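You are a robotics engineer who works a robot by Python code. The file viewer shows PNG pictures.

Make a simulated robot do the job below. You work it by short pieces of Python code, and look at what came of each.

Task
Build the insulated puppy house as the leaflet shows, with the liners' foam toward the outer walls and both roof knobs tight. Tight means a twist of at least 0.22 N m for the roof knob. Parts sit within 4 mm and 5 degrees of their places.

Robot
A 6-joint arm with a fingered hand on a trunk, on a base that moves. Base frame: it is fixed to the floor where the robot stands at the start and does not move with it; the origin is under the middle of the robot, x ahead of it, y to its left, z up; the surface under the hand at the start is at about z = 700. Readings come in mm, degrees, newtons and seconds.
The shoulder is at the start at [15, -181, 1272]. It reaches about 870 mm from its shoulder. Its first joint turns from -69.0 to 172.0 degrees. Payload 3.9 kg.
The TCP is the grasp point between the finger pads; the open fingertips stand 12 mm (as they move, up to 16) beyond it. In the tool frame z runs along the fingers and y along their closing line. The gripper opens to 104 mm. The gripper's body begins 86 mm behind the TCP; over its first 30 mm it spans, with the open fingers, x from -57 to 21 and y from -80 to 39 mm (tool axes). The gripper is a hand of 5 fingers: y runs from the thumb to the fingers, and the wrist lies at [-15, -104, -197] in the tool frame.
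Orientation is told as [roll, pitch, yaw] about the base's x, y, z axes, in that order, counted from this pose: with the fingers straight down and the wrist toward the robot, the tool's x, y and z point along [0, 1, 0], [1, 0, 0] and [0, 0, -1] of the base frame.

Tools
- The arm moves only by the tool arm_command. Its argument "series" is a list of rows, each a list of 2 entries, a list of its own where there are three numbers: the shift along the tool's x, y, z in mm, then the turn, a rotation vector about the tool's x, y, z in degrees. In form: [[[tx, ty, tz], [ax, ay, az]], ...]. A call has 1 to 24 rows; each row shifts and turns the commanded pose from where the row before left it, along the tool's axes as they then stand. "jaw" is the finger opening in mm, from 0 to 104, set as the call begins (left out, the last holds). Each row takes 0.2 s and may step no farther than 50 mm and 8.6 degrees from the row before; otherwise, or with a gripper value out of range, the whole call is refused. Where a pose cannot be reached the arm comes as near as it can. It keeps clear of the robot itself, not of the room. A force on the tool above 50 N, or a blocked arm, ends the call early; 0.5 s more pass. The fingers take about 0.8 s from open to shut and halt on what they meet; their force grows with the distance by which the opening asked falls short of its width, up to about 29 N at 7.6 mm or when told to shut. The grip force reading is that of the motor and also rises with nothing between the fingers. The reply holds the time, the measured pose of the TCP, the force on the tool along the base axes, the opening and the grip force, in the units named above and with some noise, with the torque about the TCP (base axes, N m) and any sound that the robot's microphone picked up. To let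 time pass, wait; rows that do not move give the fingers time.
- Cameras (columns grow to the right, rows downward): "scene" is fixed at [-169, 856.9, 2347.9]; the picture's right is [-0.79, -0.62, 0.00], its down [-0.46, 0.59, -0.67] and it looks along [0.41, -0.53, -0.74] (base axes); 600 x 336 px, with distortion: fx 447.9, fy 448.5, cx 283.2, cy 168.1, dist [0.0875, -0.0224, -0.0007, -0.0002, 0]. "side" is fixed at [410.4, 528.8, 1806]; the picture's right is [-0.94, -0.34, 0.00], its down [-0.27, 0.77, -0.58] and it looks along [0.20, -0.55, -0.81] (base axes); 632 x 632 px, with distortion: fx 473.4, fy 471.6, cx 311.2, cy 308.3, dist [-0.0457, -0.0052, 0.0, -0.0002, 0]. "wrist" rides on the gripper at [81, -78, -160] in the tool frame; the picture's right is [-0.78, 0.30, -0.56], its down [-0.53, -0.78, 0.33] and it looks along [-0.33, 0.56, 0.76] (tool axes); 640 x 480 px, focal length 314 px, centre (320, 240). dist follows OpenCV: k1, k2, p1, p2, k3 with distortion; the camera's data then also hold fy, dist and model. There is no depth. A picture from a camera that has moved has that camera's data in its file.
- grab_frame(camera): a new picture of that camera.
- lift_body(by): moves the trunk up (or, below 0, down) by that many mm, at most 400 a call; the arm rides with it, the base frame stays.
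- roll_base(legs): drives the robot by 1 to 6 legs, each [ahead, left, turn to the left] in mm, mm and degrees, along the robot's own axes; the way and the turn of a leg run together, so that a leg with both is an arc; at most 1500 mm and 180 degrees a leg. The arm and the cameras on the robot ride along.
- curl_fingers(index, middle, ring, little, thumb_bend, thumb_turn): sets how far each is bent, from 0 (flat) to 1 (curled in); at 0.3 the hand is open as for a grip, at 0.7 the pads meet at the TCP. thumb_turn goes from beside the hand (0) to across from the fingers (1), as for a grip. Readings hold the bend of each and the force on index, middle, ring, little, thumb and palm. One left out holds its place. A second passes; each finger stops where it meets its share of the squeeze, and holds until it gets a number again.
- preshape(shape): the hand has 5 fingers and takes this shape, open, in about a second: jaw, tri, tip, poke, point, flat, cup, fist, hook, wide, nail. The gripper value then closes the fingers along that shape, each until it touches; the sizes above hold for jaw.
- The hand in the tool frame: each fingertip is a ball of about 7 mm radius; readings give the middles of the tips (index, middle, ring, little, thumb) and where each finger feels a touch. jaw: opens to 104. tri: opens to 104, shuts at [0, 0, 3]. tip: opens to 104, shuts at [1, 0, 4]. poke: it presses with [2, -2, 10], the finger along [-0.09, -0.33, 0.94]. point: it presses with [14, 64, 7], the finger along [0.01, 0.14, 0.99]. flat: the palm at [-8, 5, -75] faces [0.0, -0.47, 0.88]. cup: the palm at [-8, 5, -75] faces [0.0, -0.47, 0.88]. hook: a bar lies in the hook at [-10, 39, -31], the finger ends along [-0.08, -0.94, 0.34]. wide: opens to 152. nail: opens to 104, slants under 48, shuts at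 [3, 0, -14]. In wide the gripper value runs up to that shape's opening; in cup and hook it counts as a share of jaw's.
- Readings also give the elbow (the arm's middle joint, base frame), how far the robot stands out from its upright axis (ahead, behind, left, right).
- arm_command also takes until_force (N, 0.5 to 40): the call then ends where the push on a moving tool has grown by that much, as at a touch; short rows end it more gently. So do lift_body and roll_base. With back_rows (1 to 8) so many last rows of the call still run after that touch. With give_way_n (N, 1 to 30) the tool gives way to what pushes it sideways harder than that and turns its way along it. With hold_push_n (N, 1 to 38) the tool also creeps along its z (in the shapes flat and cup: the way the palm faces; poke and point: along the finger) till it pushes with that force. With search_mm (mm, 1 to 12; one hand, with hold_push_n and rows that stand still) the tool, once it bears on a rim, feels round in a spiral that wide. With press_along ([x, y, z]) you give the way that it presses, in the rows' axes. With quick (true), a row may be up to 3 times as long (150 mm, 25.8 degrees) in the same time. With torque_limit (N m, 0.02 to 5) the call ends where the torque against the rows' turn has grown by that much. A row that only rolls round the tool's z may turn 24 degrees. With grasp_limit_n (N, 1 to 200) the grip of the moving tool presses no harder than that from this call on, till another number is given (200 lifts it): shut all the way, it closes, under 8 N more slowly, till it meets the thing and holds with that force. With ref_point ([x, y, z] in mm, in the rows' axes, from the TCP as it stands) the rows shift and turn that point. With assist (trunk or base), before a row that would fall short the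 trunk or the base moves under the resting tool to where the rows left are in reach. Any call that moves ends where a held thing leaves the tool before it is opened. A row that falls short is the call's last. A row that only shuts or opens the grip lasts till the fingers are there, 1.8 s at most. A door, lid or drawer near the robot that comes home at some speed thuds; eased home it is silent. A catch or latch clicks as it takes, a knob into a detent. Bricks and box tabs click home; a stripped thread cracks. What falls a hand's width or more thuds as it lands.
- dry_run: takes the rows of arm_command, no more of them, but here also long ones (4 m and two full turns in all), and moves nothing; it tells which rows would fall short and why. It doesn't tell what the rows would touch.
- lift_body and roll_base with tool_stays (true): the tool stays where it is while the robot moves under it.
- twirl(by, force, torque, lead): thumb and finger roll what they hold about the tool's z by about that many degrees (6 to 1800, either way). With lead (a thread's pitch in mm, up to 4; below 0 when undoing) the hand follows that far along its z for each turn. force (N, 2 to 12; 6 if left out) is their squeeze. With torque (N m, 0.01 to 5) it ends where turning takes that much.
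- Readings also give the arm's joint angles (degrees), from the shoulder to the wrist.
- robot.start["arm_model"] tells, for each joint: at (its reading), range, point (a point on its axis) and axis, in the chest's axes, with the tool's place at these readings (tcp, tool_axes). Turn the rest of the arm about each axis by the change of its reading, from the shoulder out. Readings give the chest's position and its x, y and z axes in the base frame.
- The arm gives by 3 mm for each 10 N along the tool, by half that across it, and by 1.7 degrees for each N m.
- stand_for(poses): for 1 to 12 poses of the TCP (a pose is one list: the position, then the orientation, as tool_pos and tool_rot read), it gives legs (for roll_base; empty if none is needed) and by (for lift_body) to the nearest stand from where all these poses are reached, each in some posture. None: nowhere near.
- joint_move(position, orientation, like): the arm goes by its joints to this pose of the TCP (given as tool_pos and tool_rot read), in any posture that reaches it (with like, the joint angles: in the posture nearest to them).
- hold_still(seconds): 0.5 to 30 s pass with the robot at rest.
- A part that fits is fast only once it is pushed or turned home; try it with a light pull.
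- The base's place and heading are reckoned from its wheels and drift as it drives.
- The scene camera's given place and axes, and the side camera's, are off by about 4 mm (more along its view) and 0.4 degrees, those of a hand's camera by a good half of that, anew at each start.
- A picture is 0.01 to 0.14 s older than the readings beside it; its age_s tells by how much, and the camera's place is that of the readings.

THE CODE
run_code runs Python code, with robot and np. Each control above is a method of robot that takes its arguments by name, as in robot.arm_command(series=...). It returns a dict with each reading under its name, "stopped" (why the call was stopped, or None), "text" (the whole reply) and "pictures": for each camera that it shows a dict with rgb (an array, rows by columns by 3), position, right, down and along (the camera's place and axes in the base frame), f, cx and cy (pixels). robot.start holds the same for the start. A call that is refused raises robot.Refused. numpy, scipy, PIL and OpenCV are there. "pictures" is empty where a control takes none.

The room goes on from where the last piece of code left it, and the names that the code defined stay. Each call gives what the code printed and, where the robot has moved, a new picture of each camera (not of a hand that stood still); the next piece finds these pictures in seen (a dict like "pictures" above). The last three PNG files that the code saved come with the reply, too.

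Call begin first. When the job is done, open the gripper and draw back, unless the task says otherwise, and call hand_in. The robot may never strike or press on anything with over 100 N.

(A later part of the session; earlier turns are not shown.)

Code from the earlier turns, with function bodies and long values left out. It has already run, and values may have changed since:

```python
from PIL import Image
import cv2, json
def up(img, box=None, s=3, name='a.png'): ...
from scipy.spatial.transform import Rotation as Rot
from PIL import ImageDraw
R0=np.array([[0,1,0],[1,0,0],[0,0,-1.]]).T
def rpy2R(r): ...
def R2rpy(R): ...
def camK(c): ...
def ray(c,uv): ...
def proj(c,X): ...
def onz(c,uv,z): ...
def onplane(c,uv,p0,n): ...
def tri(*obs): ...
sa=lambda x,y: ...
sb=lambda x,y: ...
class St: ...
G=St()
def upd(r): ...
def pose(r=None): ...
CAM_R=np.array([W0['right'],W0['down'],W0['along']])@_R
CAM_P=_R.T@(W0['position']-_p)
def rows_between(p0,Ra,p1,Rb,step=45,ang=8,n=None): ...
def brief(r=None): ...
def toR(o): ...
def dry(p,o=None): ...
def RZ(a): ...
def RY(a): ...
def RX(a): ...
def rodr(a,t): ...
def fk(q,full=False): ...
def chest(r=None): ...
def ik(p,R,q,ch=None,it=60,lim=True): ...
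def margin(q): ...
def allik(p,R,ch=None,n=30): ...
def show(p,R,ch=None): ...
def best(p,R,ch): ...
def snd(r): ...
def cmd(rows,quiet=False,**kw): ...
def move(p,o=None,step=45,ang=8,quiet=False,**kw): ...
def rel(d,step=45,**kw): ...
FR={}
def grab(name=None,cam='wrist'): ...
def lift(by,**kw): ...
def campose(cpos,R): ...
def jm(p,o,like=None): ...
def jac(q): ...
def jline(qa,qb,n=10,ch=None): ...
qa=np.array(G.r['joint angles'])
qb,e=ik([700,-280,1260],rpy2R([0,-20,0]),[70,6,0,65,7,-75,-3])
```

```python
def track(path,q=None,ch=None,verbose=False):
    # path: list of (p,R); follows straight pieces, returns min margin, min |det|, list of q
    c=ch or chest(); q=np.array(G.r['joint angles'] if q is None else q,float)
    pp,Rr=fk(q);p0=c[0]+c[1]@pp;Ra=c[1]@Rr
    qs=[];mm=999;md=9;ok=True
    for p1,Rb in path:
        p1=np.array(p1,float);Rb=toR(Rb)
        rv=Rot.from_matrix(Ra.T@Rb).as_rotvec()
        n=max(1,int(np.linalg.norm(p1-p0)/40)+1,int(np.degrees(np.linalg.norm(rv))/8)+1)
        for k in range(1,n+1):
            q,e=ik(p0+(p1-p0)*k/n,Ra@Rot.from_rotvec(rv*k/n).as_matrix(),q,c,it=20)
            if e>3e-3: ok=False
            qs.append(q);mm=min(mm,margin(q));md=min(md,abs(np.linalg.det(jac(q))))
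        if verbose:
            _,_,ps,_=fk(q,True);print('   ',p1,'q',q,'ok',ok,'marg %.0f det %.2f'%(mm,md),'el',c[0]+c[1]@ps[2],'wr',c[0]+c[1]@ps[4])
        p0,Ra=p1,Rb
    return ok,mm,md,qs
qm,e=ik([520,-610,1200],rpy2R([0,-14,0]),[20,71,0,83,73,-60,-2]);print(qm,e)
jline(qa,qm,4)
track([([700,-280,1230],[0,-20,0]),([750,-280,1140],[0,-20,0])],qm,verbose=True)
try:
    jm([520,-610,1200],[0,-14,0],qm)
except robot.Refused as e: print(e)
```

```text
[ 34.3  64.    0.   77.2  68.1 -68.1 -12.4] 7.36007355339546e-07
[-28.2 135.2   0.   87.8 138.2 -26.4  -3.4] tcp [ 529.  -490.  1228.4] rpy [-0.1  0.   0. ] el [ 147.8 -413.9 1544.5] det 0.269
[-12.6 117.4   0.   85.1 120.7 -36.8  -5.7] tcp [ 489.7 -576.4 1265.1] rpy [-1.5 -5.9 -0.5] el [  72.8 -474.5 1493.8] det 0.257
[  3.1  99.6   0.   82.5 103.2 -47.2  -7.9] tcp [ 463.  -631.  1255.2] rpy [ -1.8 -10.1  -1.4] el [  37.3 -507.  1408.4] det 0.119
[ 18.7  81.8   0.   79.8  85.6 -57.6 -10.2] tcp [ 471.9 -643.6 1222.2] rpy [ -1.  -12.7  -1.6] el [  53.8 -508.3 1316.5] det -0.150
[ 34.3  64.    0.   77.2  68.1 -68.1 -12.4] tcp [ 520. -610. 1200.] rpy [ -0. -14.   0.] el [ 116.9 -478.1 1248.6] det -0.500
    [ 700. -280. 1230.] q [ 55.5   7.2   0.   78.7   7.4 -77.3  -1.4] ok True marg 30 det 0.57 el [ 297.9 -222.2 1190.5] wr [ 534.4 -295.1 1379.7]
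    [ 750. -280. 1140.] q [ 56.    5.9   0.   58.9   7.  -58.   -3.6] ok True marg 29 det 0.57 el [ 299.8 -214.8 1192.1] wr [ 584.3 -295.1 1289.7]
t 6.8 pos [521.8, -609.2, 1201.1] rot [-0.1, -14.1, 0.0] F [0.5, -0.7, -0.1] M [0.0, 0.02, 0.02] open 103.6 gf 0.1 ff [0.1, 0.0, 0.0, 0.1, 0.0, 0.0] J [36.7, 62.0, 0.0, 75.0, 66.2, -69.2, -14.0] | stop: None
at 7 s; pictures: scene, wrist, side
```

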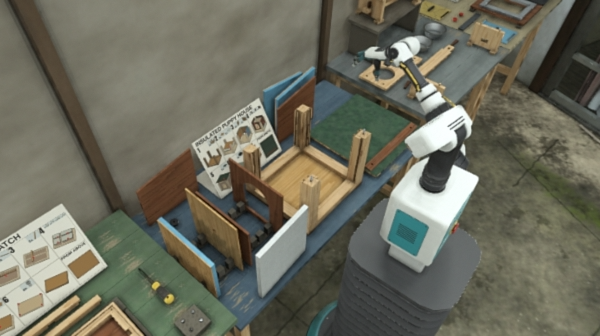

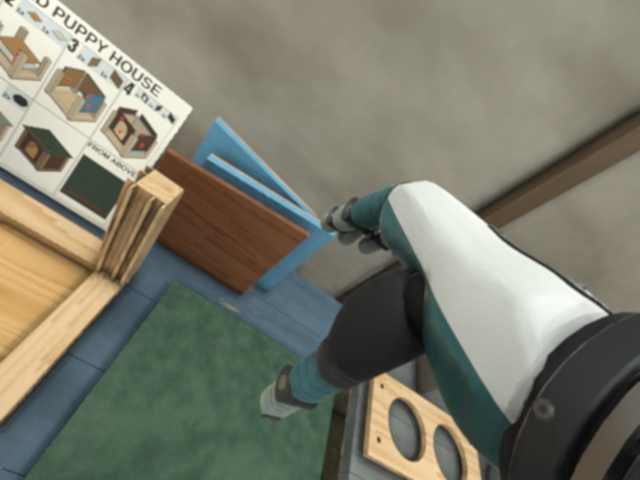

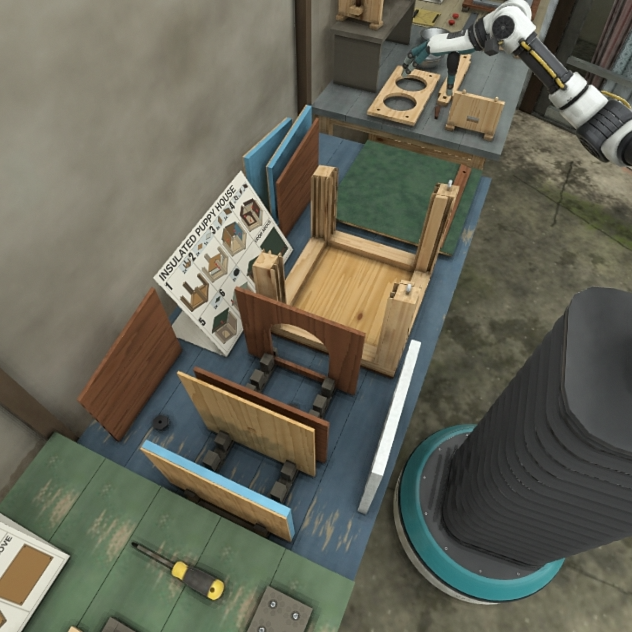

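```python
grab('w2')
move([700,-280,1230],[0,-20,0]); grab('w3')
move([750,-270,1140],[0,-20,0]); c=grab('w4')
def rect(c,o,ex,ey,w,h,s=2,name=None):
    # rectified view of the plane o+u*ex+v*ey, u in 0..w (right), v in 0..h (down)
    u,v=np.meshgrid(np.arange(int(w*s))/s,np.arange(int(h*s))/s)
    X=np.array(o,float)+u[...,None]*np.array(ex,float)+v[...,None]*np.array(ey,float)
    K,d,Rc,p=camK(c);Y=(X-p)@Rc.T
    x=Y[...,0]/Y[...,2];y=Y[...,1]/Y[...,2];r2=x*x+y*y
    f=1+d[0]*r2+d[1]*r2*r2
    xd=x*f+2*d[2]*x*y+d[3]*(r2+2*x*x);yd=y*f+d[2]*(r2+2*y*y)+2*d[3]*x*y
    mx=(K[0,0]*xd+K[0,2]).astype(np.float32);my=(K[1,1]*yd+K[1,2]).astype(np.float32)
    mx[Y[...,2]<=0]=-10
    im=cv2.remap(c['rgb'],mx,my,cv2.INTER_CUBIC)
    if name: Image.fromarray(im).save(name)
    return im
ey=np.array([-115,0,-275.]);ey/=np.linalg.norm(ey)
rect(c,[915,100,1080],[0,-1,0],ey,470,350,3,'a.png');
```

```text
t 9.1 pos [696.6, -279.7, 1229.4] rot [-0.1, -19.8, 0.1] F [-0.8, -1.1, -0.3] M [-0.01, -0.02, -0.02] open 103.6 gf 0.0 ff [0.0, 0.0, 0.0, 0.0, 0.1, 0.0] J [55.1, 8.0, 0.0, 78.9, 8.3, -77.3, -1.4] | stop: None
   >> joints allow a turn about the tool's z of: [100.0, -70.0]
t 10.9 pos [752.6, -268.3, 1140.5] rot [0.0, -20.1, 0.1] F [0.3, -0.9, -0.5] M [0.01, 0.01, -0.02] open 103.6 gf 0.1 ff [0.1, 0.0, 0.1, 0.1, 0.1, 0.0] J [56.7, 5.1, 0.0, 57.0, 6.3, -57.1, -3.3] | stop: None
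   >> joints allow a turn about the tool's z of: [70.0, -40.0]
at 11 s; pictures: scene, wrist, side, a.png
```

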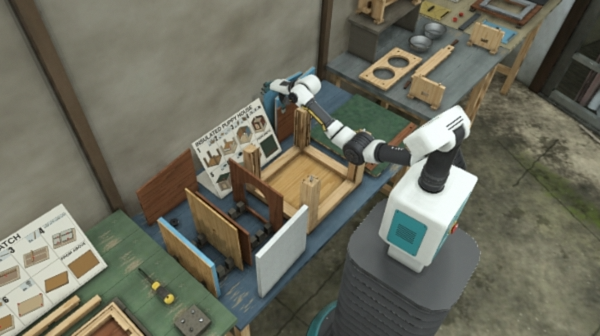

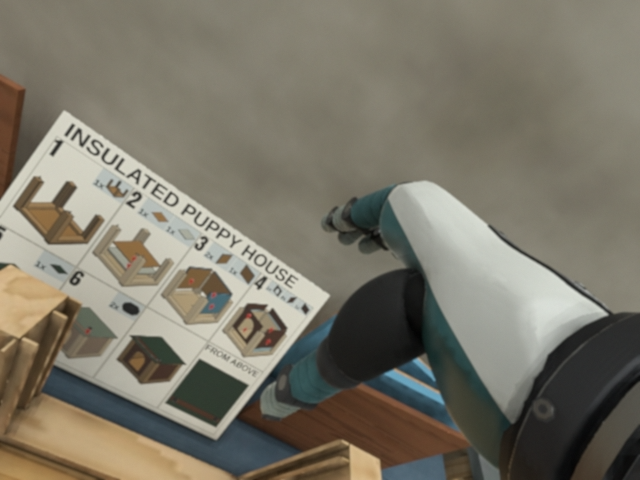

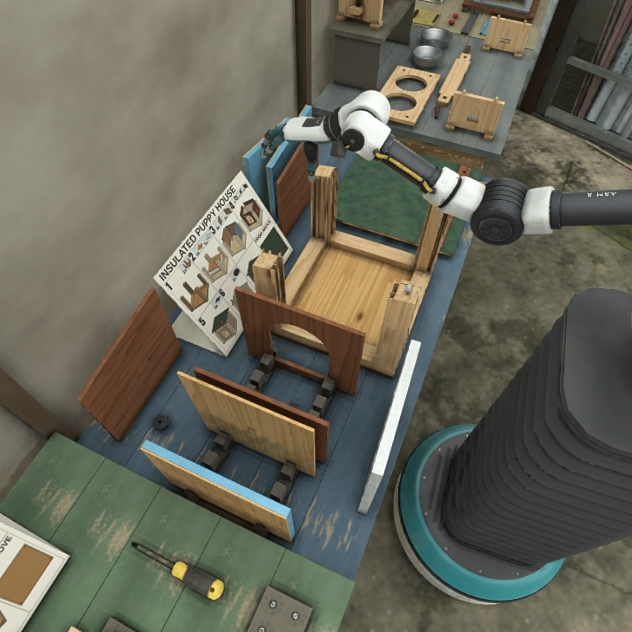

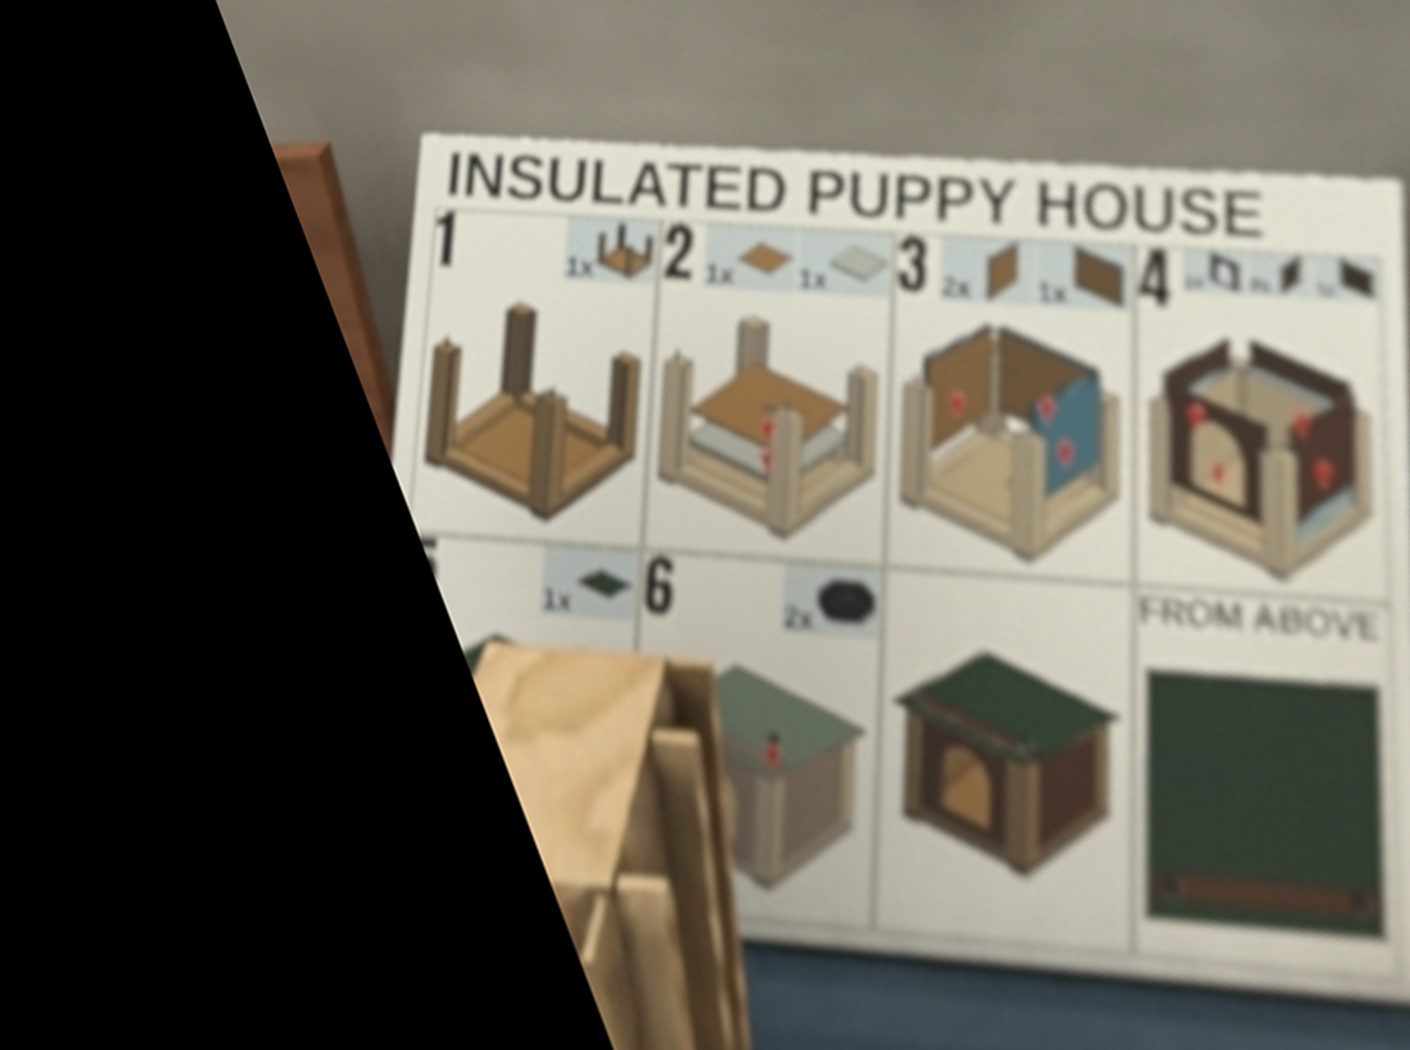

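```python
for i in range(4): brief(upd(robot.hold_still(seconds=0.5)))
views=[([700,-280,1200],[0,-10,0]),([600,-300,1180],[0,0,0]),([620,-150,1170],[0,-5,0]),([640,-60,1170],[0,-10,20]),([560,-300,1180],[0,0,30]),([560,-480,1180],[0,0,30]),([560,-480,1180],[0,0,-20])]
track(views,verbose=True);
```

```text
t 11.4 pos [752.4, -268.4, 1140.4] rot [0.0, -19.9, 0.1] F [0.4, -0.4, -0.6] M [-0.03, -0.02, 0.01] open 103.6 gf 0.1 ff [0.0, 0.0, 0.0, 0.0, 0.0, 0.1] J [56.7, 5.1, 0.0, 57.1, 6.3, -57.1, -3.3] | stop: None
t 11.9 pos [752.4, -268.5, 1140.5] rot [0.0, -19.9, 0.1] F [0.1, 0.2, 0.1] M [0.02, 0.05, -0.06] open 103.6 gf 0.0 ff [0.0, 0.1, 0.0, 0.0, 0.0, 0.1] J [56.7, 5.1, 0.0, 57.1, 6.3, -57.1, -3.3] | stop: None
t 12.4 pos [752.4, -268.5, 1140.5] rot [0.0, -19.9, 0.1] F [0.1, -0.3, -0.3] M [-0.01, 0.01, -0.02] open 103.6 gf 0.1 ff [0.0, 0.0, 0.0, 0.0, 0.1, 0.0] J [56.7, 5.1, 0.0, 57.1, 6.3, -57.1, -3.3] | stop: None
t 12.9 pos [752.4, -268.5, 1140.5] rot [0.1, -19.9, 0.1] F [0.5, -0.1, -0.5] M [0.01, -0.03, -0.02] open 103.6 gf 0.1 ff [0.0, 0.0, 0.0, 0.0, 0.0, 0.0] J [56.7, 5.1, 0.0, 57.1, 6.3, -57.1, -3.3] | stop: None
    [ 700. -280. 1200.] q [ 59.7   6.6   0.   69.2   6.5 -81.9  -2.3] ok True marg 29 det 1.30 el [ 310.5 -218.1 1210.9] wr [ 562.9 -295.1 1376.1]
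    [ 600. -300. 1180.] q [  49.7   11.8    0.    90.3   11.8 -102.9    0.1] ok True marg 12 det 1.20 el [ 277.9 -247.8 1164.3] wr [ 495.5 -315.1 1377.3]
    [ 620. -150. 1170.] q [ 47.7 -12.2   0.   89.4 -12.1 -95.    0.2] ok True marg 11 det 1.20 el [ 270.8 -110.5 1155.3] wr [ 498.7 -165.1 1357.4]
    [ 640.  -60. 1170.] q [ 48.7 -18.    0.   85.4  -3.4 -88.6 -12.8] ok True marg 5 det 1.20 el [ 267.6  -78.3 1165.5] wr [ 516.3 -121.1 1346.1]
    [ 560. -300. 1180.] q [  46.6   23.     0.    96.7   42.2 -107.7  -16. ] ok True marg 5 det 0.96 el [ 253.2 -309.5 1163.3] wr [ 477.1 -365.3 1377.3]
    [ 560. -480. 1180.] q [ 56.4  40.4   0.   67.4  54.  -99.5 -36.9] ok True marg 5 det 0.91 el [ 238.1 -394.6 1236.9] wr [ 477.  -545.4 1377.2]
    [ 560. -480. 1180.] q [ 46.   34.7   0.   85.8  22.5 -96.5  12.4] ok True marg 5 det 0.91 el [ 227.8 -368.7 1183.7] wr [ 456.7 -458.4 1377.3]
at 13 s; pictures: scene, wrist, side
```

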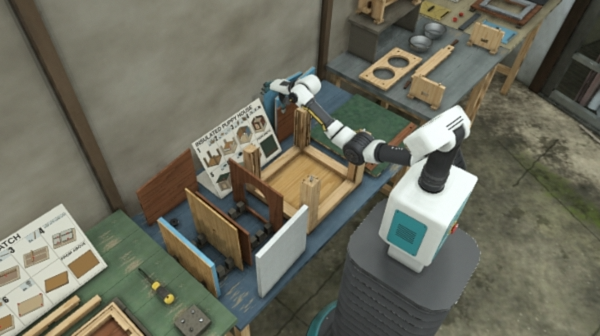

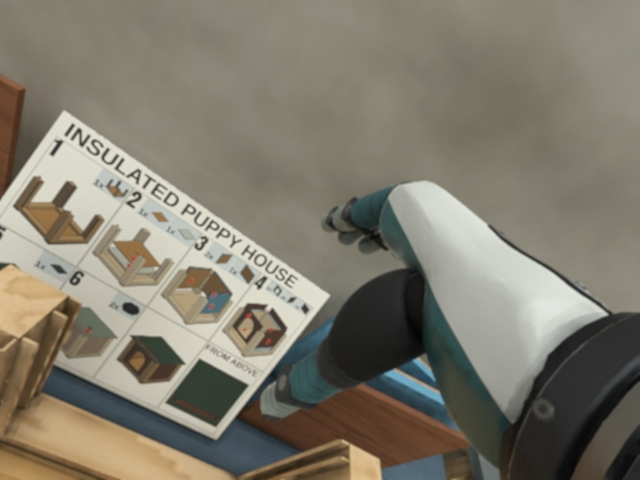

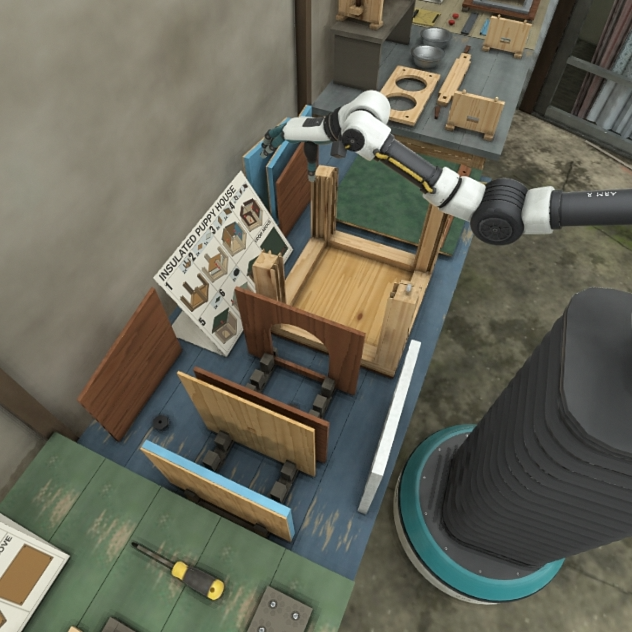

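```python
def shot(name,n=3):
    cs=[robot.grab_frame(camera='wrist') for i in range(n)]
    upd(cs[-1])
    c=dict(cs[-1]['pictures']['wrist'])
    c['rgb']=np.mean([x['pictures']['wrist']['rgb'].astype(float) for x in cs],0).round().astype(np.uint8)
    c['tool']=pose(); c['base']=G.r['robot x, y, heading']
    FR[name]=c; return c
for i,(p,o) in enumerate(views):
    move(p,o); upd(robot.hold_still(seconds=0.5)); shot('v%d'%i)
def mont(names,fn,s=1,cols=2):
    ims=[cv2.resize(FR[n]['rgb'],None,fx=s,fy=s,interpolation=cv2.INTER_CUBIC) for n in names]
    while len(ims)%cols: ims.append(np.zeros_like(ims[0]))
    Image.fromarray(np.vstack([np.hstack(ims[i:i+cols]) for i in range(0,len(ims),cols)])).save(fn)
mont(['v0','v1','v2','v3'],'a.png');mont(['v4','v5','v6','w3'],'b.png')
```

```text
t 13.8 pos [699.5, -283.3, 1199.6] rot [0.0, -10.4, 0.0] F [0.2, -0.3, -0.2] M [0.02, -0.01, -0.01] open 103.6 gf 0.1 ff [0.0, 0.0, 0.1, 0.1, 0.0, 0.0] J [59.8, 7.4, 0.0, 67.8, 7.5, -80.4, -2.6] | stop: None
   >> joints allow a turn about the tool's z of: [80.0, -50.0]
t 15.4 pos [599.5, -299.1, 1177.5] rot [-0.1, -0.3, -0.1] F [0.6, 0.2, 0.1] M [-0.02, -0.03, 0.01] open 103.6 gf 0.1 ff [0.0, 0.1, 0.0, 0.0, 0.0, 0.0] J [49.4, 12.1, 0.0, 89.1, 12.1, -101.4, 0.0] | stop: None
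   >> joints allow a turn about the tool's z of: [100.0, -80.0]
t 17.9 pos [621.5, -150.7, 1173.8] rot [0.4, -4.9, -0.2] F [0.3, 1.2, 0.0] M [-0.02, 0.0, 0.01] open 103.6 gf 0.1 ff [0.0, 0.1, 0.0, 0.0, 0.0, 0.1] J [48.5, -11.0, 0.0, 88.1, -10.6, -94.8, 1.0] | stop: None
   >> joints allow a turn about the tool's z of: [110.0, -100.0]
t 19.5 pos [642.4, -59.7, 1173.6] rot [-0.4, -10.0, 20.2] F [-0.1, 0.0, 0.5] M [-0.03, 0.0, 0.0] open 103.6 gf 0.0 ff [0.0, 0.0, 0.1, 0.0, 0.0, 0.1] J [49.5, -17.1, 0.0, 83.9, -2.4, -88.0, -12.7] | stop: None
   >> joints allow a turn about the tool's z of: [0.0, -80.0]
t 21.7 pos [555.4, -299.4, 1174.0] rot [0.2, 0.0, 30.2] F [0.9, 0.4, -0.5] M [-0.01, 0.01, 0.01] open 103.6 gf 0.0 ff [0.0, 0.1, 0.0, 0.0, 0.0, 0.0] J [45.5, 23.4, 0.0, 96.3, 42.8, -106.6, -16.4] | stop: None
   >> joints allow a turn about the tool's z of: [110.0, -30.0]
t 24.4 pos [558.0, -481.0, 1178.3] rot [0.1, -0.1, 29.6] F [-0.1, -0.3, 0.5] M [0.01, 0.0, -0.02] open 103.6 gf 0.1 ff [0.0, 0.0, 0.0, 0.1, 0.1, 0.0] J [57.2, 39.9, 0.0, 65.0, 53.0, -98.7, -38.2] | stop: None
   >> joints allow a turn about the tool's z of: [150.0, -20.0]
t 27.3 pos [563.5, -478.6, 1180.8] rot [0.0, -0.2, -19.6] F [-0.8, 0.0, -0.3] M [-0.01, 0.03, 0.04] open 103.6 gf 0.1 ff [0.0, 0.0, 0.0, 0.0, 0.0, 0.1] J [47.1, 33.8, 0.0, 83.6, 21.7, -95.5, 11.1] | stop: None
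   >> joints allow a turn about the tool's z of: [100.0, -70.0]
at 28 s; pictures: scene, wrist, side, a.png, b.png
```

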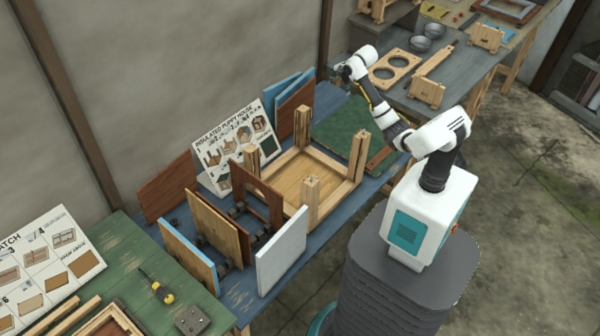

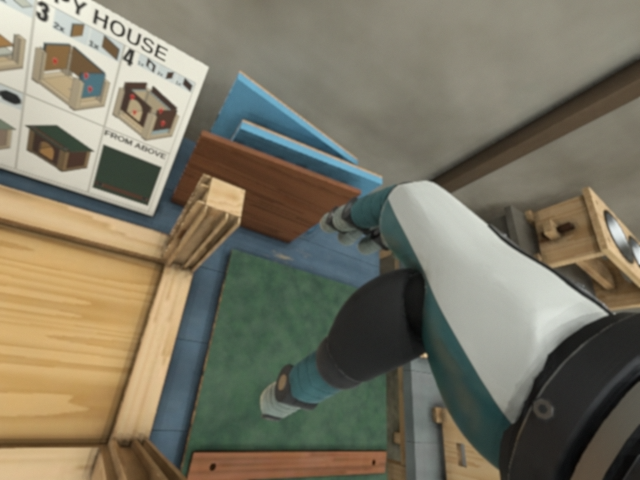

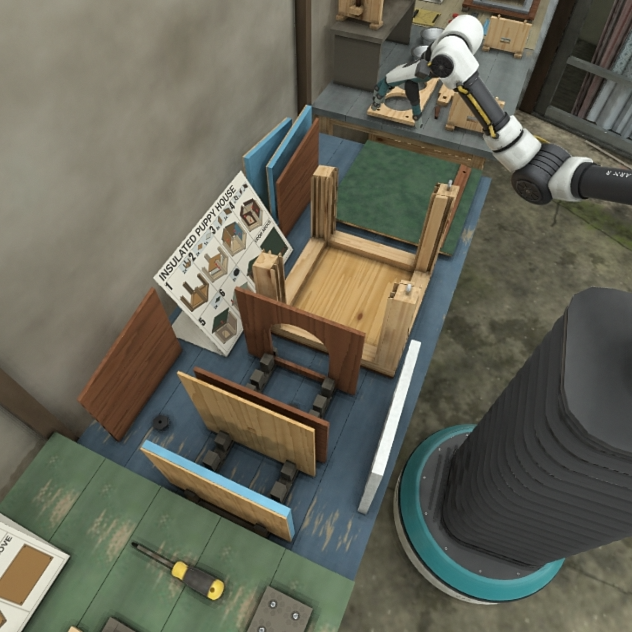

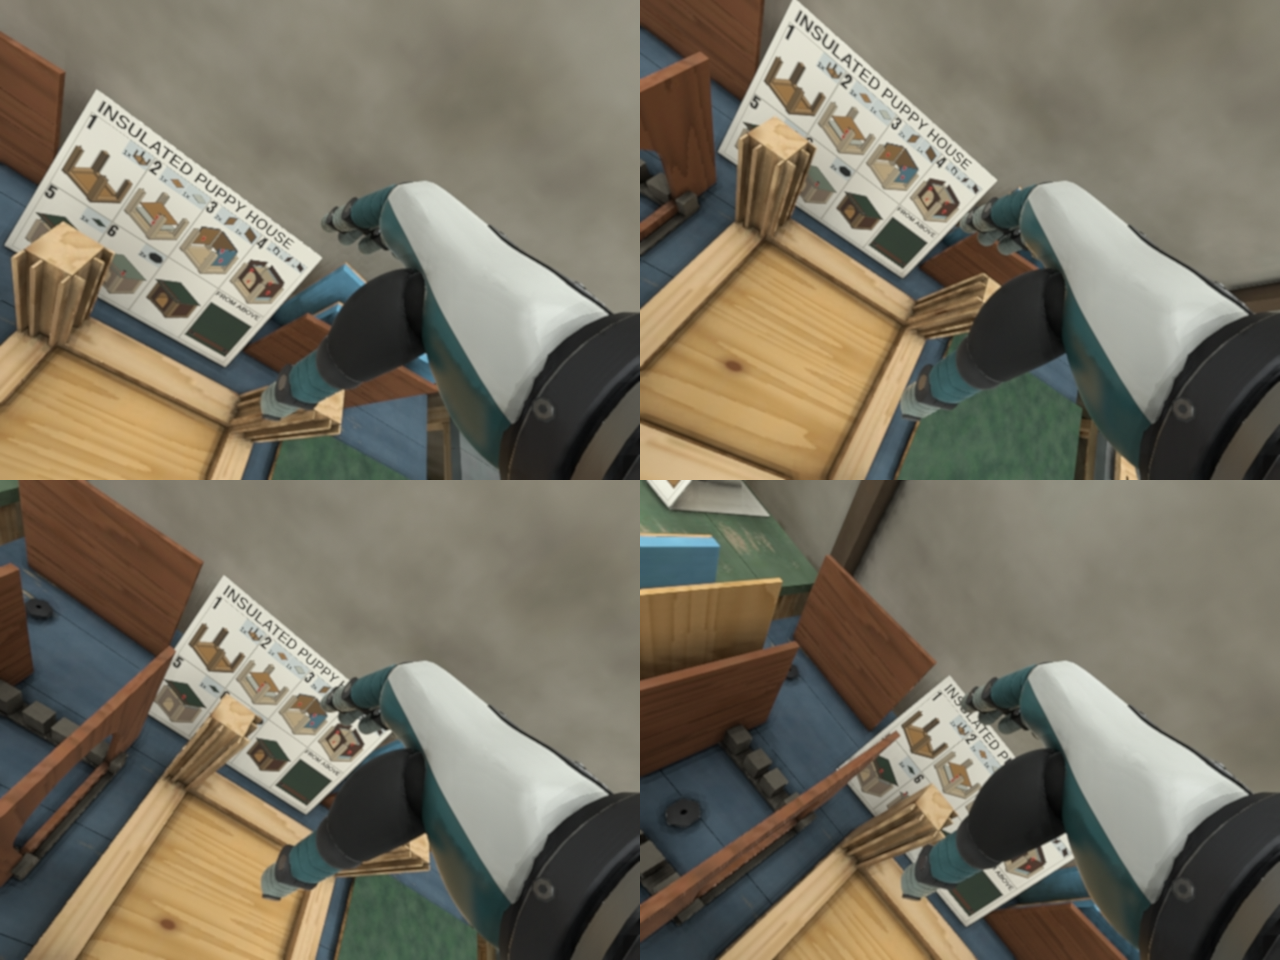

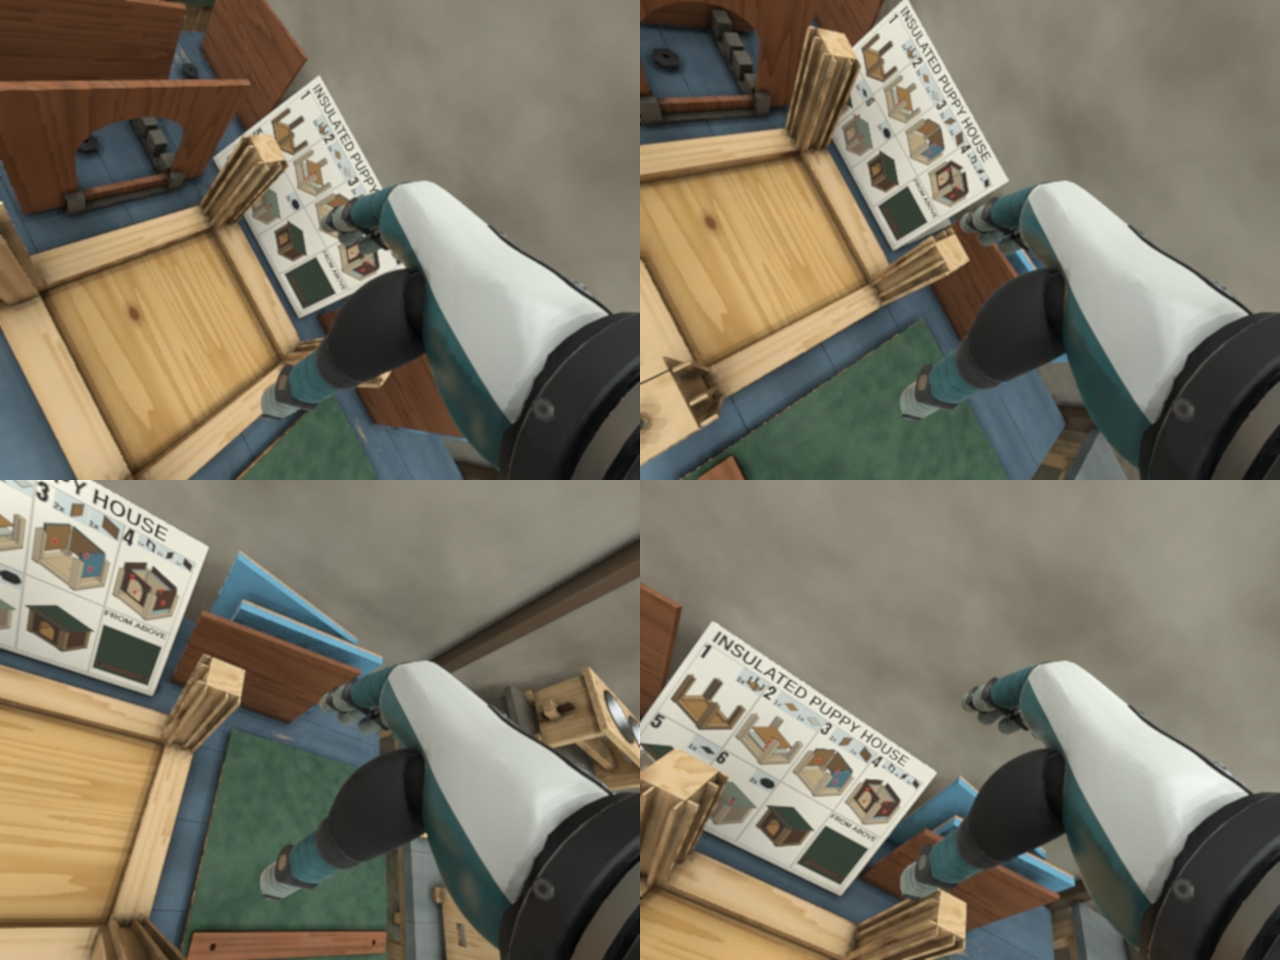

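```python
for n in ['v0','v1','v2','v3','v4','v5','v6']:
    c=FR[n];p,R=c['tool']
    Rc=np.array([c['right'],c['down'],c['along']])
    print(n,R.T@(c['position']-p),np.degrees(Rot.from_matrix((Rc@R)@CAM_R.T).as_rotvec()).round(2).tolist(),c['base'])
# hand mask (open jaw)
HM=np.full((480,640),255,np.uint8)
cv2.fillPoly(HM,[np.array([(312,215),(395,172),(440,172),(620,300),(640,300),(640,480),(490,480),(425,370),(310,415),(255,425),(255,385),(320,335),(345,285),(385,262),(335,252)])],0)
sift=cv2.SIFT_create(contrastThreshold=0.012,edgeThreshold=8)
def feats(c,mask=None):
    if 'kp' in c and mask is None: return
    g=cv2.cvtColor(c['rgb'],cv2.COLOR_RGB2GRAY)
    k,d=sift.detectAndCompute(g,HM if mask is None else mask)
    c['kp']=np.array([x.pt for x in k])-0.25;d=np.sqrt(d/(d.sum(1,keepdims=True)+1e-6));c['de']=d.astype(np.float32)
def rays(c,uv):
    K,d,Rc,p=camK(c)
    n=cv2.undistortPoints(np.array(uv,float)[:,None],K,d)[:,0]
    v=np.c_[n,np.ones(len(n))]@Rc
    return p,v/np.linalg.norm(v,axis=1,keepdims=True)
def match(a,b,tol=4,ratio=0.75):
    feats(a);feats(b)
    m=cv2.BFMatcher().knnMatch(a['de'],b['de'],k=2)
    ij=np.array([(x.queryIdx,x.trainIdx) for x,y in m if x.distance<ratio*y.distance])
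    if len(ij)==0: return np.zeros((0,2),int),np.zeros(0)
    pa,va=rays(a,a['kp'][ij[:,0]]);pb,vb=rays(b,b['kp'][ij[:,1]])
    n=np.cross(pb-pa,va);n/=np.linalg.norm(n,axis=1,keepdims=True)
    e=(n*vb).sum(1)*313.6
    k=np.abs(e)<tol
    return ij[k],e[k]
names=['w0','w1','w2','w3','w4','v0','v1','v2','v3','v4','v5','v6']
for i,a in enumerate(names):
    s=''
    for b in names[i+1:]:
        ij,e=match(FR[a],FR[b])
        s+=' %s:%d(%.1f)'%(b,len(e),np.median(e) if len(e) else 0)
    print(a,len(FR[a]['kp']),s)
```

```text
v0 [  80.   -78.4 -160.4] [-0.13, 0.05, -0.12] [0.9, -0.8, -0.0]
v1 [  78.6  -77.9 -160.5] [-0.15, -0.0, -0.23] [0.9, -0.8, -0.0]
v2 [  80.4  -77.5 -160.1] [-0.04, -0.1, -0.04] [0.9, -0.8, -0.0]
v3 [  80.7  -77.8 -160.4] [-0.26, 0.12, -0.17] [0.9, -0.8, -0.0]
v4 [  79.9  -78.7 -159.7] [-0.13, -0.01, -0.04] [0.9, -0.8, -0.0]
v5 [  77.8  -78.4 -159.8] [-0.15, 0.04, 0.04] [0.9, -0.8, -0.0]
v6 [  79.6  -78.8 -161.1] [-0.09, 0.08, -0.05] [0.9, -0.8, -0.0]
w0 807  w1:216(-0.3) w2:146(0.6) w3:89(-0.7) w4:101(-0.1) v0:94(0.4) v1:116(-0.6) v2:48(-0.6) v3:12(0.1) v4:65(-0.2) v5:154(-0.2) v6:188(-0.1)
w1 1005  w2:273(0.2) w3:185(-0.4) w4:186(0.1) v0:250(0.5) v1:287(-0.4) v2:145(-0.2) v3:59(0.1) v4:150(0.0) v5:299(-0.5) v6:221(0.1)
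w2 693  w3:178(-0.1) w4:180(0.6) v0:207(0.9) v1:215(0.0) v2:100(0.2) v3:28(0.6) v4:98(0.6) v5:186(0.7) v6:185(0.0)
w3 868  w4:391(-0.4) v0:417(1.0) v1:325(-0.4) v2:228(0.1) v3:97(0.1) v4:156(-0.6) v5:172(-0.8) v6:90(-0.1)
w4 938  v0:397(0.2) v1:312(0.4) v2:212(-0.1) v3:83(-0.1) v4:141(0.1) v5:166(-0.3) v6:109(0.3)
v0 916  v1:393(0.7) v2:261(-0.0) v3:108(-0.1) v4:185(0.5) v5:209(0.0) v6:111(0.8)
v1 964  v2:287(0.3) v3:106(0.5) v4:264(-0.4) v5:308(-0.8) v6:150(0.0)
v2 848  v3:158(-0.1) v4:210(-0.3) v5:196(-0.6) v6:40(0.3)
v3 703  v4:104(0.1) v5:93(-0.3) v6:16(0.5)
v4 779  v5:254(-0.3) v6:56(0.4)
v5 996  v6:134(-0.7)
v6 863
at 28 s; pictures: none, as the robot has not moved
```

```python
from scipy.optimize import least_squares
from scipy.sparse import lil_matrix
for n in names:
    c=FR[n]
    if 'raw' not in c: c['raw']=(np.array(c['position'],float),np.array([c['right'],c['down'],c['along']],float))
def ortho(M):
    u,_,vt=np.linalg.svd(M);return u@vt
def build_tracks(names,tol=2.5):
    par={}
    def f(x):
        while par.setdefault(x,x)!=x: par[x]=par[par[x]];x=par[x]
        return x
    for i,a in enumerate(names):
        for b in names[i+1:]:
            ij,e=match(FR[a],FR[b],tol)
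            for u,v in ij: par[f((a,u))]=f((b,v))
    T={}
    for x in list(par): T.setdefault(f(x),[]).append(x)
    out=[]
    for t in T.values():
        if len(t)<3 or len({a for a,_ in t})<len(t): continue
        X,res=tri(*[(FR[a],FR[a]['kp'][u]) for a,u in t])
        ds=np.array([X-FR[a]['position'] for a,u in t]);dn=np.linalg.norm(ds,axis=1)
        if dn.max()>1300 or dn.min()<80 or (res/dn*313).max()>3: continue
        ds/=dn[:,None]
        if np.degrees(np.arccos(np.clip((ds@ds.T).min(),-1,1)))<8: continue
        out.append((X,t))
    return out
def BA(names,tracks,sig):
    # sig[name]=(mm,deg) prior; shared mount error in camera axes
    nv=len(names);vi={n:i for i,n in enumerate(names)}
    oi=np.array([(vi[a],k) for k,(X,t) in enumerate(tracks) for a,u in t]);uv=np.array([FR[a]['kp'][u] for X,t in tracks for a,u in t])
    P0=np.array([FR[n]['raw'][0] for n in names]);Rr=np.array([ortho(FR[n]['raw'][1]) for n in names])
    X=np.array([x for x,t in tracks]);y=np.zeros(6+6*nv)
    W=np.r_[[1/2.5]*3,[1/np.radians(.25)]*3,np.concatenate([[1/sig[n][0]]*3+[1/np.radians(sig[n][1])]*3 for n in names])]
    def cams(y):
        d=y[6:].reshape(nv,6)+y[:6]
        return P0+np.einsum('nji,nj->ni',Rr,d[:,:3]),np.einsum('nji,njk->nik',Rot.from_rotvec(d[:,3:]).as_matrix(),Rr)
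    for it in range(12):
        Pc,Rc=cams(y)
        Y=np.einsum('nij,nj->ni',Rc[oi[:,0]],X[oi[:,1]]-Pc[oi[:,0]])
        r=313.6*Y[:,:2]/Y[:,2:]+[319.5,239.5]-uv
        rn=np.linalg.norm(r,axis=1);w=1/(0.5**2)/(1+(rn/0.7)**2)
        Jp=np.zeros((len(Y),2,3));Jp[:,0,0]=Jp[:,1,1]=313.6/Y[:,2];Jp[:,0,2]=-313.6*Y[:,0]/Y[:,2]**2;Jp[:,1,2]=-313.6*Y[:,1]/Y[:,2]**2
        JX=Jp@Rc[oi[:,0]]
        Sk=np.zeros((len(Y),3,3));Sk[:,0,1]=-Y[:,2];Sk[:,0,2]=Y[:,1];Sk[:,1,0]=Y[:,2];Sk[:,1,2]=-Y[:,0];Sk[:,2,0]=-Y[:,1];Sk[:,2,1]=Y[:,0]
        Jc=np.concatenate([-Jp,Jp@Sk],2)
        Jy=np.zeros((len(Y),2,len(y)));Jy[:,:,:6]=Jc
        for v in range(nv): Jy[oi[:,0]==v,:,6+6*v:12+6*v]=Jc[oi[:,0]==v]
        Jw=Jy*w[:,None,None]
        H=Jw.reshape(-1,len(y)).T@Jy.reshape(-1,len(y))+np.diag(W**2);g=np.einsum('nij,ni->j',Jw,r)+W**2*y
        V=np.zeros((len(X),3,3));np.add.at(V,oi[:,1],np.einsum('nij,nik,n->njk',JX,JX,w));V+=1e-7*np.eye(3)
        B=np.zeros((len(X),len(y),3));np.add.at(B,oi[:,1],np.einsum('nij,nik->njk',Jw,JX))
        gx=np.zeros((len(X),3));np.add.at(gx,oi[:,1],np.einsum('nij,ni,n->nj',JX,r,w))
        Vi=np.linalg.inv(V);BV=B@Vi
        S=H-np.einsum('nij,nkj->ik',BV,B);gs=g-np.einsum('nij,nj->i',BV,gx)
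        dy=-np.linalg.solve(S,gs);X=X-np.einsum('nij,nj->ni',Vi,gx+np.einsum('nij,i->nj',B,dy));y=y+dy
    print('median res',np.median(rn),'n',len(rn),'pts',len(X))
    sd=np.sqrt(np.diag(np.linalg.inv(S)))
    print('mount',y[:3],np.degrees(y[3:6]).round(2).tolist(),'sd',sd[:3],np.degrees(sd[3:6]).round(2).tolist())
    Pc,Rc=cams(y)
    for i,n in enumerate(names):
        print(' ',n,y[6+6*i:9+6*i],np.degrees(y[9+6*i:12+6*i]).round(2).tolist())
        c=FR[n];c['position']=Pc[i];c['right'],c['down'],c['along']=Rc[i];c['cx']=319.5;c['cy']=239.5
    return X,y,np.bincount(oi[:,1],rn)/np.bincount(oi[:,1]),np.sqrt(np.trace(Vi,axis1=1,axis2=2))
tracks=build_tracks(names)
Xs,yb,mres,xsd=BA(names,tracks,{n:(1.0,0.12) for n in names})
h,b=np.histogram(Xs[:,2],np.arange(680,820,2));print([(int(bb),int(hh)) for hh,bb in zip(h,b) if hh>2])
```

```text
median res 0.1921850416606613 n 3764 pts 693
mount [0.2 0.2 0. ] [0.04, 0.01, 0.01] sd [1.4 1.3 1.6] [0.11, 0.11, 0.1]
  w0 [-0.1  0.1  0.7] [0.05, 0.03, 0.03]
  w1 [-0.2  0.2  0.3] [0.02, -0.06, 0.09]
  w2 [ 0.1  0.2 -0.3] [-0.05, 0.01, -0.05]
  w3 [-1.2 -0.4  0.4] [0.01, -0.03, -0.04]
  w4 [ 0.3 -0.3 -0.5] [-0.03, 0.06, 0.02]
  v0 [ 0.8 -0.1  0.4] [0.01, 0.04, -0.03]
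  v1 [-0.2  0.   0.3] [-0.02, -0.05, -0.04]
  v2 [-0.1  0.4 -0.3] [0.06, -0.06, 0.04]
  v3 [ 0.   0.4 -0.3] [-0.04, 0.08, -0.03]
  v4 [ 0.2 -0.3 -0.6] [-0.01, -0.04, 0.04]
  v5 [ 0.5 -0.4 -0.2] [0.02, -0.02, -0.02]
  v6 [-0.1  0.2 -0.1] [-0.02, 0.04, -0.01]
[(714, 6), (716, 5), (718, 18), (720, 13), (722, 14), (724, 14), (726, 13), (730, 5), (732, 7), (734, 5), (736, 4), (744, 9), (746, 14), (754, 7), (760, 5), (762, 4), (766, 5), (790, 3), (806, 3), (810, 3), (812, 8), (816, 10)]
at 28 s; pictures: none, as the robot has not moved
```

```python
good=(mres<0.5)&(xsd<4)
MAPX=Xs[good];MAPT=[t for (x,t),g in zip(tracks,good) if g]
def top(c,z,x0,x1,y0,y1,s=2,name=None,grid=50,T=None):
    # picture: up=+x, right=-y ; T=(origin, yaw) local frame
    o,yaw=T if T is not None else (np.zeros(3),0)
    Rm=RZ(yaw)
    im=rect(c,np.array([o[0],o[1],0])+Rm@np.array([x1,y1,z]),Rm@[0,-1,0],Rm@[-1,0,0],y1-y0,x1-x0,s)
    im=Image.fromarray(im);d=ImageDraw.Draw(im,'RGBA')
    if grid:
        for x in np.arange(np.ceil(x0/grid)*grid,x1,grid):
            d.line([(0,(x1-x)*s),(im.width,(x1-x)*s)],fill=(0,255,255,70));d.text((2,(x1-x)*s),'%g'%x,fill=(255,0,0,255))
        for y in np.arange(np.ceil(y0/grid)*grid,y1+1e-6,grid):
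            d.line([((y1-y)*s,0),((y1-y)*s,im.height)],fill=(0,255,255,70));d.text(((y1-y)*s+2,2),'%g'%y,fill=(255,0,0,255))
    if name: im.save(name)
    return im
im=top(FR['v5'],722,300,950,-750,200,1.5)
d=ImageDraw.Draw(im)
for X in MAPX:
    if X[2]<800: d.text(((200-X[1])*1.5,(950-X[0])*1.5),'%d'%round(X[2]),fill=(0,0,255) if X[2]<740 else (255,0,0))
im.save('a.png')
top(FR['v4'],760,330,800,-480,20,2.4,'b.png',grid=20);
```

```text
at 28 s; pictures: a.png, b.png
```

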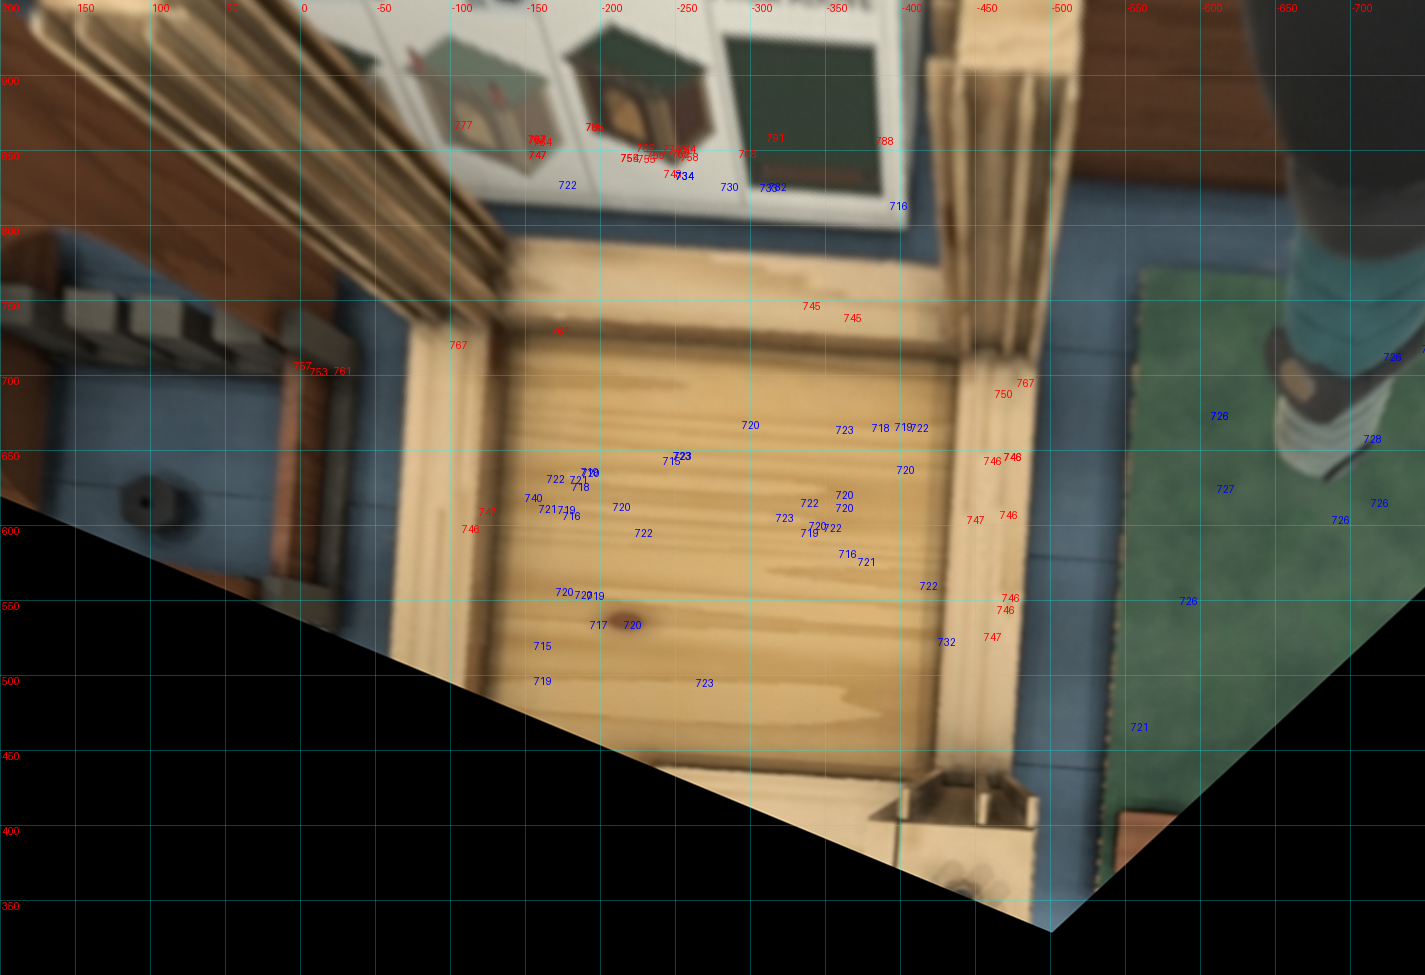

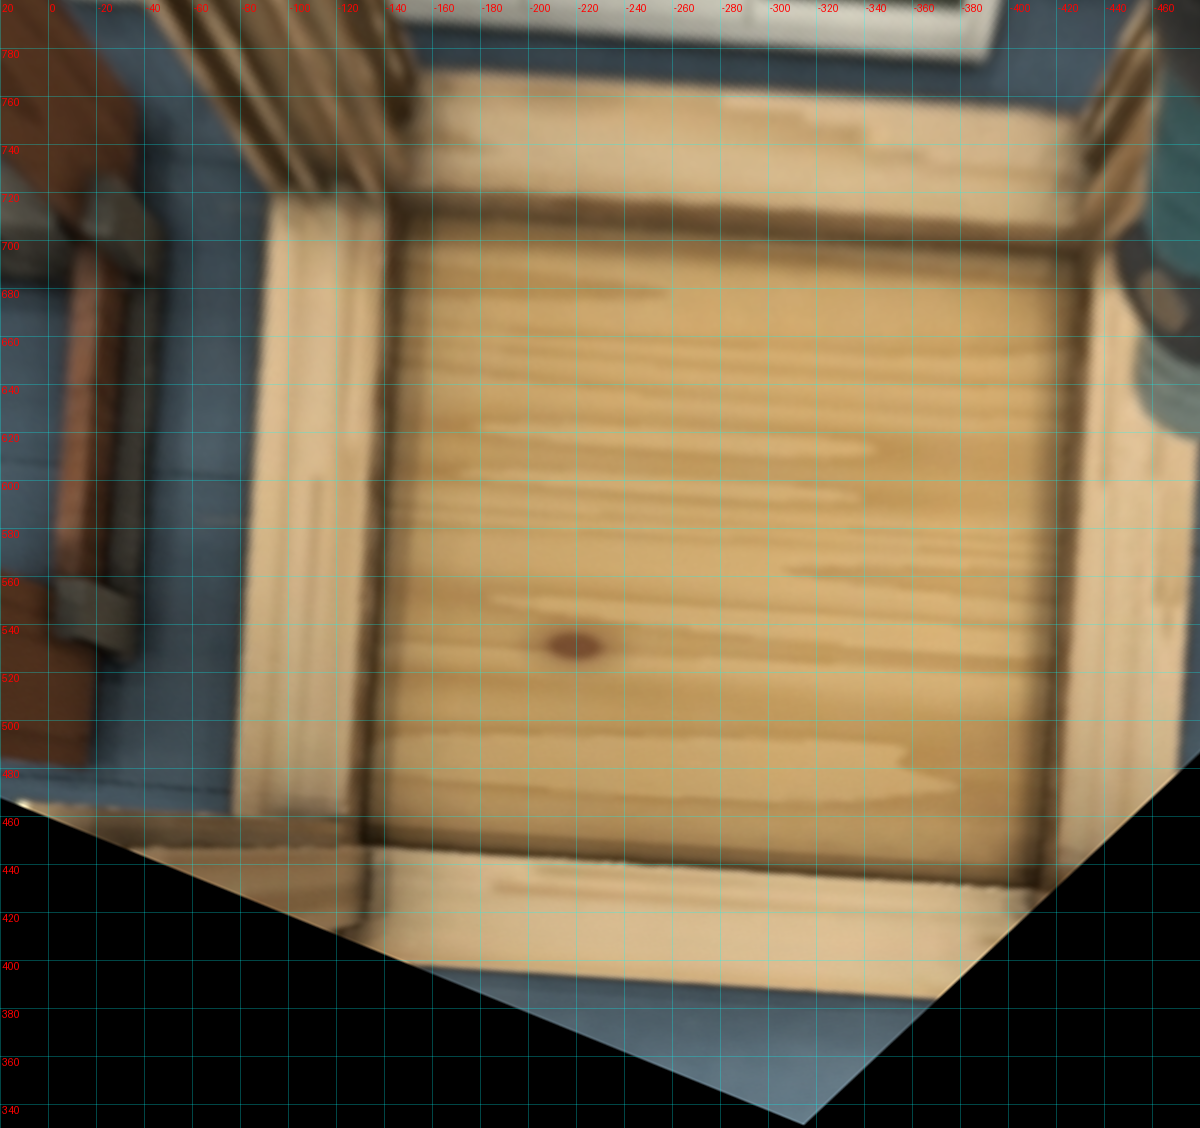

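```python
HO=np.array([578.,-279,0]);HY=-3.3
def H2B(v): return HO+RZ(HY)@np.array(v,float)
def B2H(v): return RZ(-HY)@(np.array(v,float)-HO)
def tile(ims,fn,cols=2):
    w=max(i.width for i in ims);h=max(i.height for i in ims);rows=(len(ims)+cols-1)//cols
    o=Image.new('RGB',(w*cols,h*rows))
    for k,i in enumerate(ims): o.paste(i,((k%cols)*w,(k//cols)*h))
    o.save(fn)
tile([top(FR[n],746,-220,220,-220,220,1.7,grid=20,T=(HO,HY)) for n in ['v4','v5','w1','v1']],'a.png')
# post corners by triangulation: show crops
def crop(n,ctr,half=50,s=6,grid=10):
    c=FR[n] if isinstance(n,str) else n
    x0,y0=int(ctr[0]-half),int(ctr[1]-half)
    im=Image.fromarray(c['rgb']).crop((x0,y0,x0+2*half,y0+2*half)).resize((int(2*half*s),int(2*half*s)),Image.BICUBIC)
    d=ImageDraw.Draw(im,'RGBA')
    for x in range((x0//grid+1)*grid,x0+2*half,grid):
        X=(x-x0+.5)*s;d.line([(X,0),(X,im.height)],fill=(0,255,255,45));d.text((X+1,1),str(x),fill=(255,0,0,255))
    for y in range((y0//grid+1)*grid,y0+2*half,grid):
        Y=(y-y0+.5)*s;d.line([(0,Y),(im.width,Y)],fill=(0,255,255,45));d.text((1,Y+1),str(y),fill=(255,0,0,255))
    if isinstance(n,str): d.text((im.width-30,im.height-14),n,fill=(255,255,0,255))
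    return im
tile([crop('v0',(60,265),55,5),crop('v1',(135,150),55,5),crop('w4',(45,320),55,5),crop('v4',(262,160),55,5),crop('w3',(40,310),55,5),crop('v5',(190,55),55,5)],'b.png',3)
```

```text
at 28 s; pictures: a.png, b.png
```

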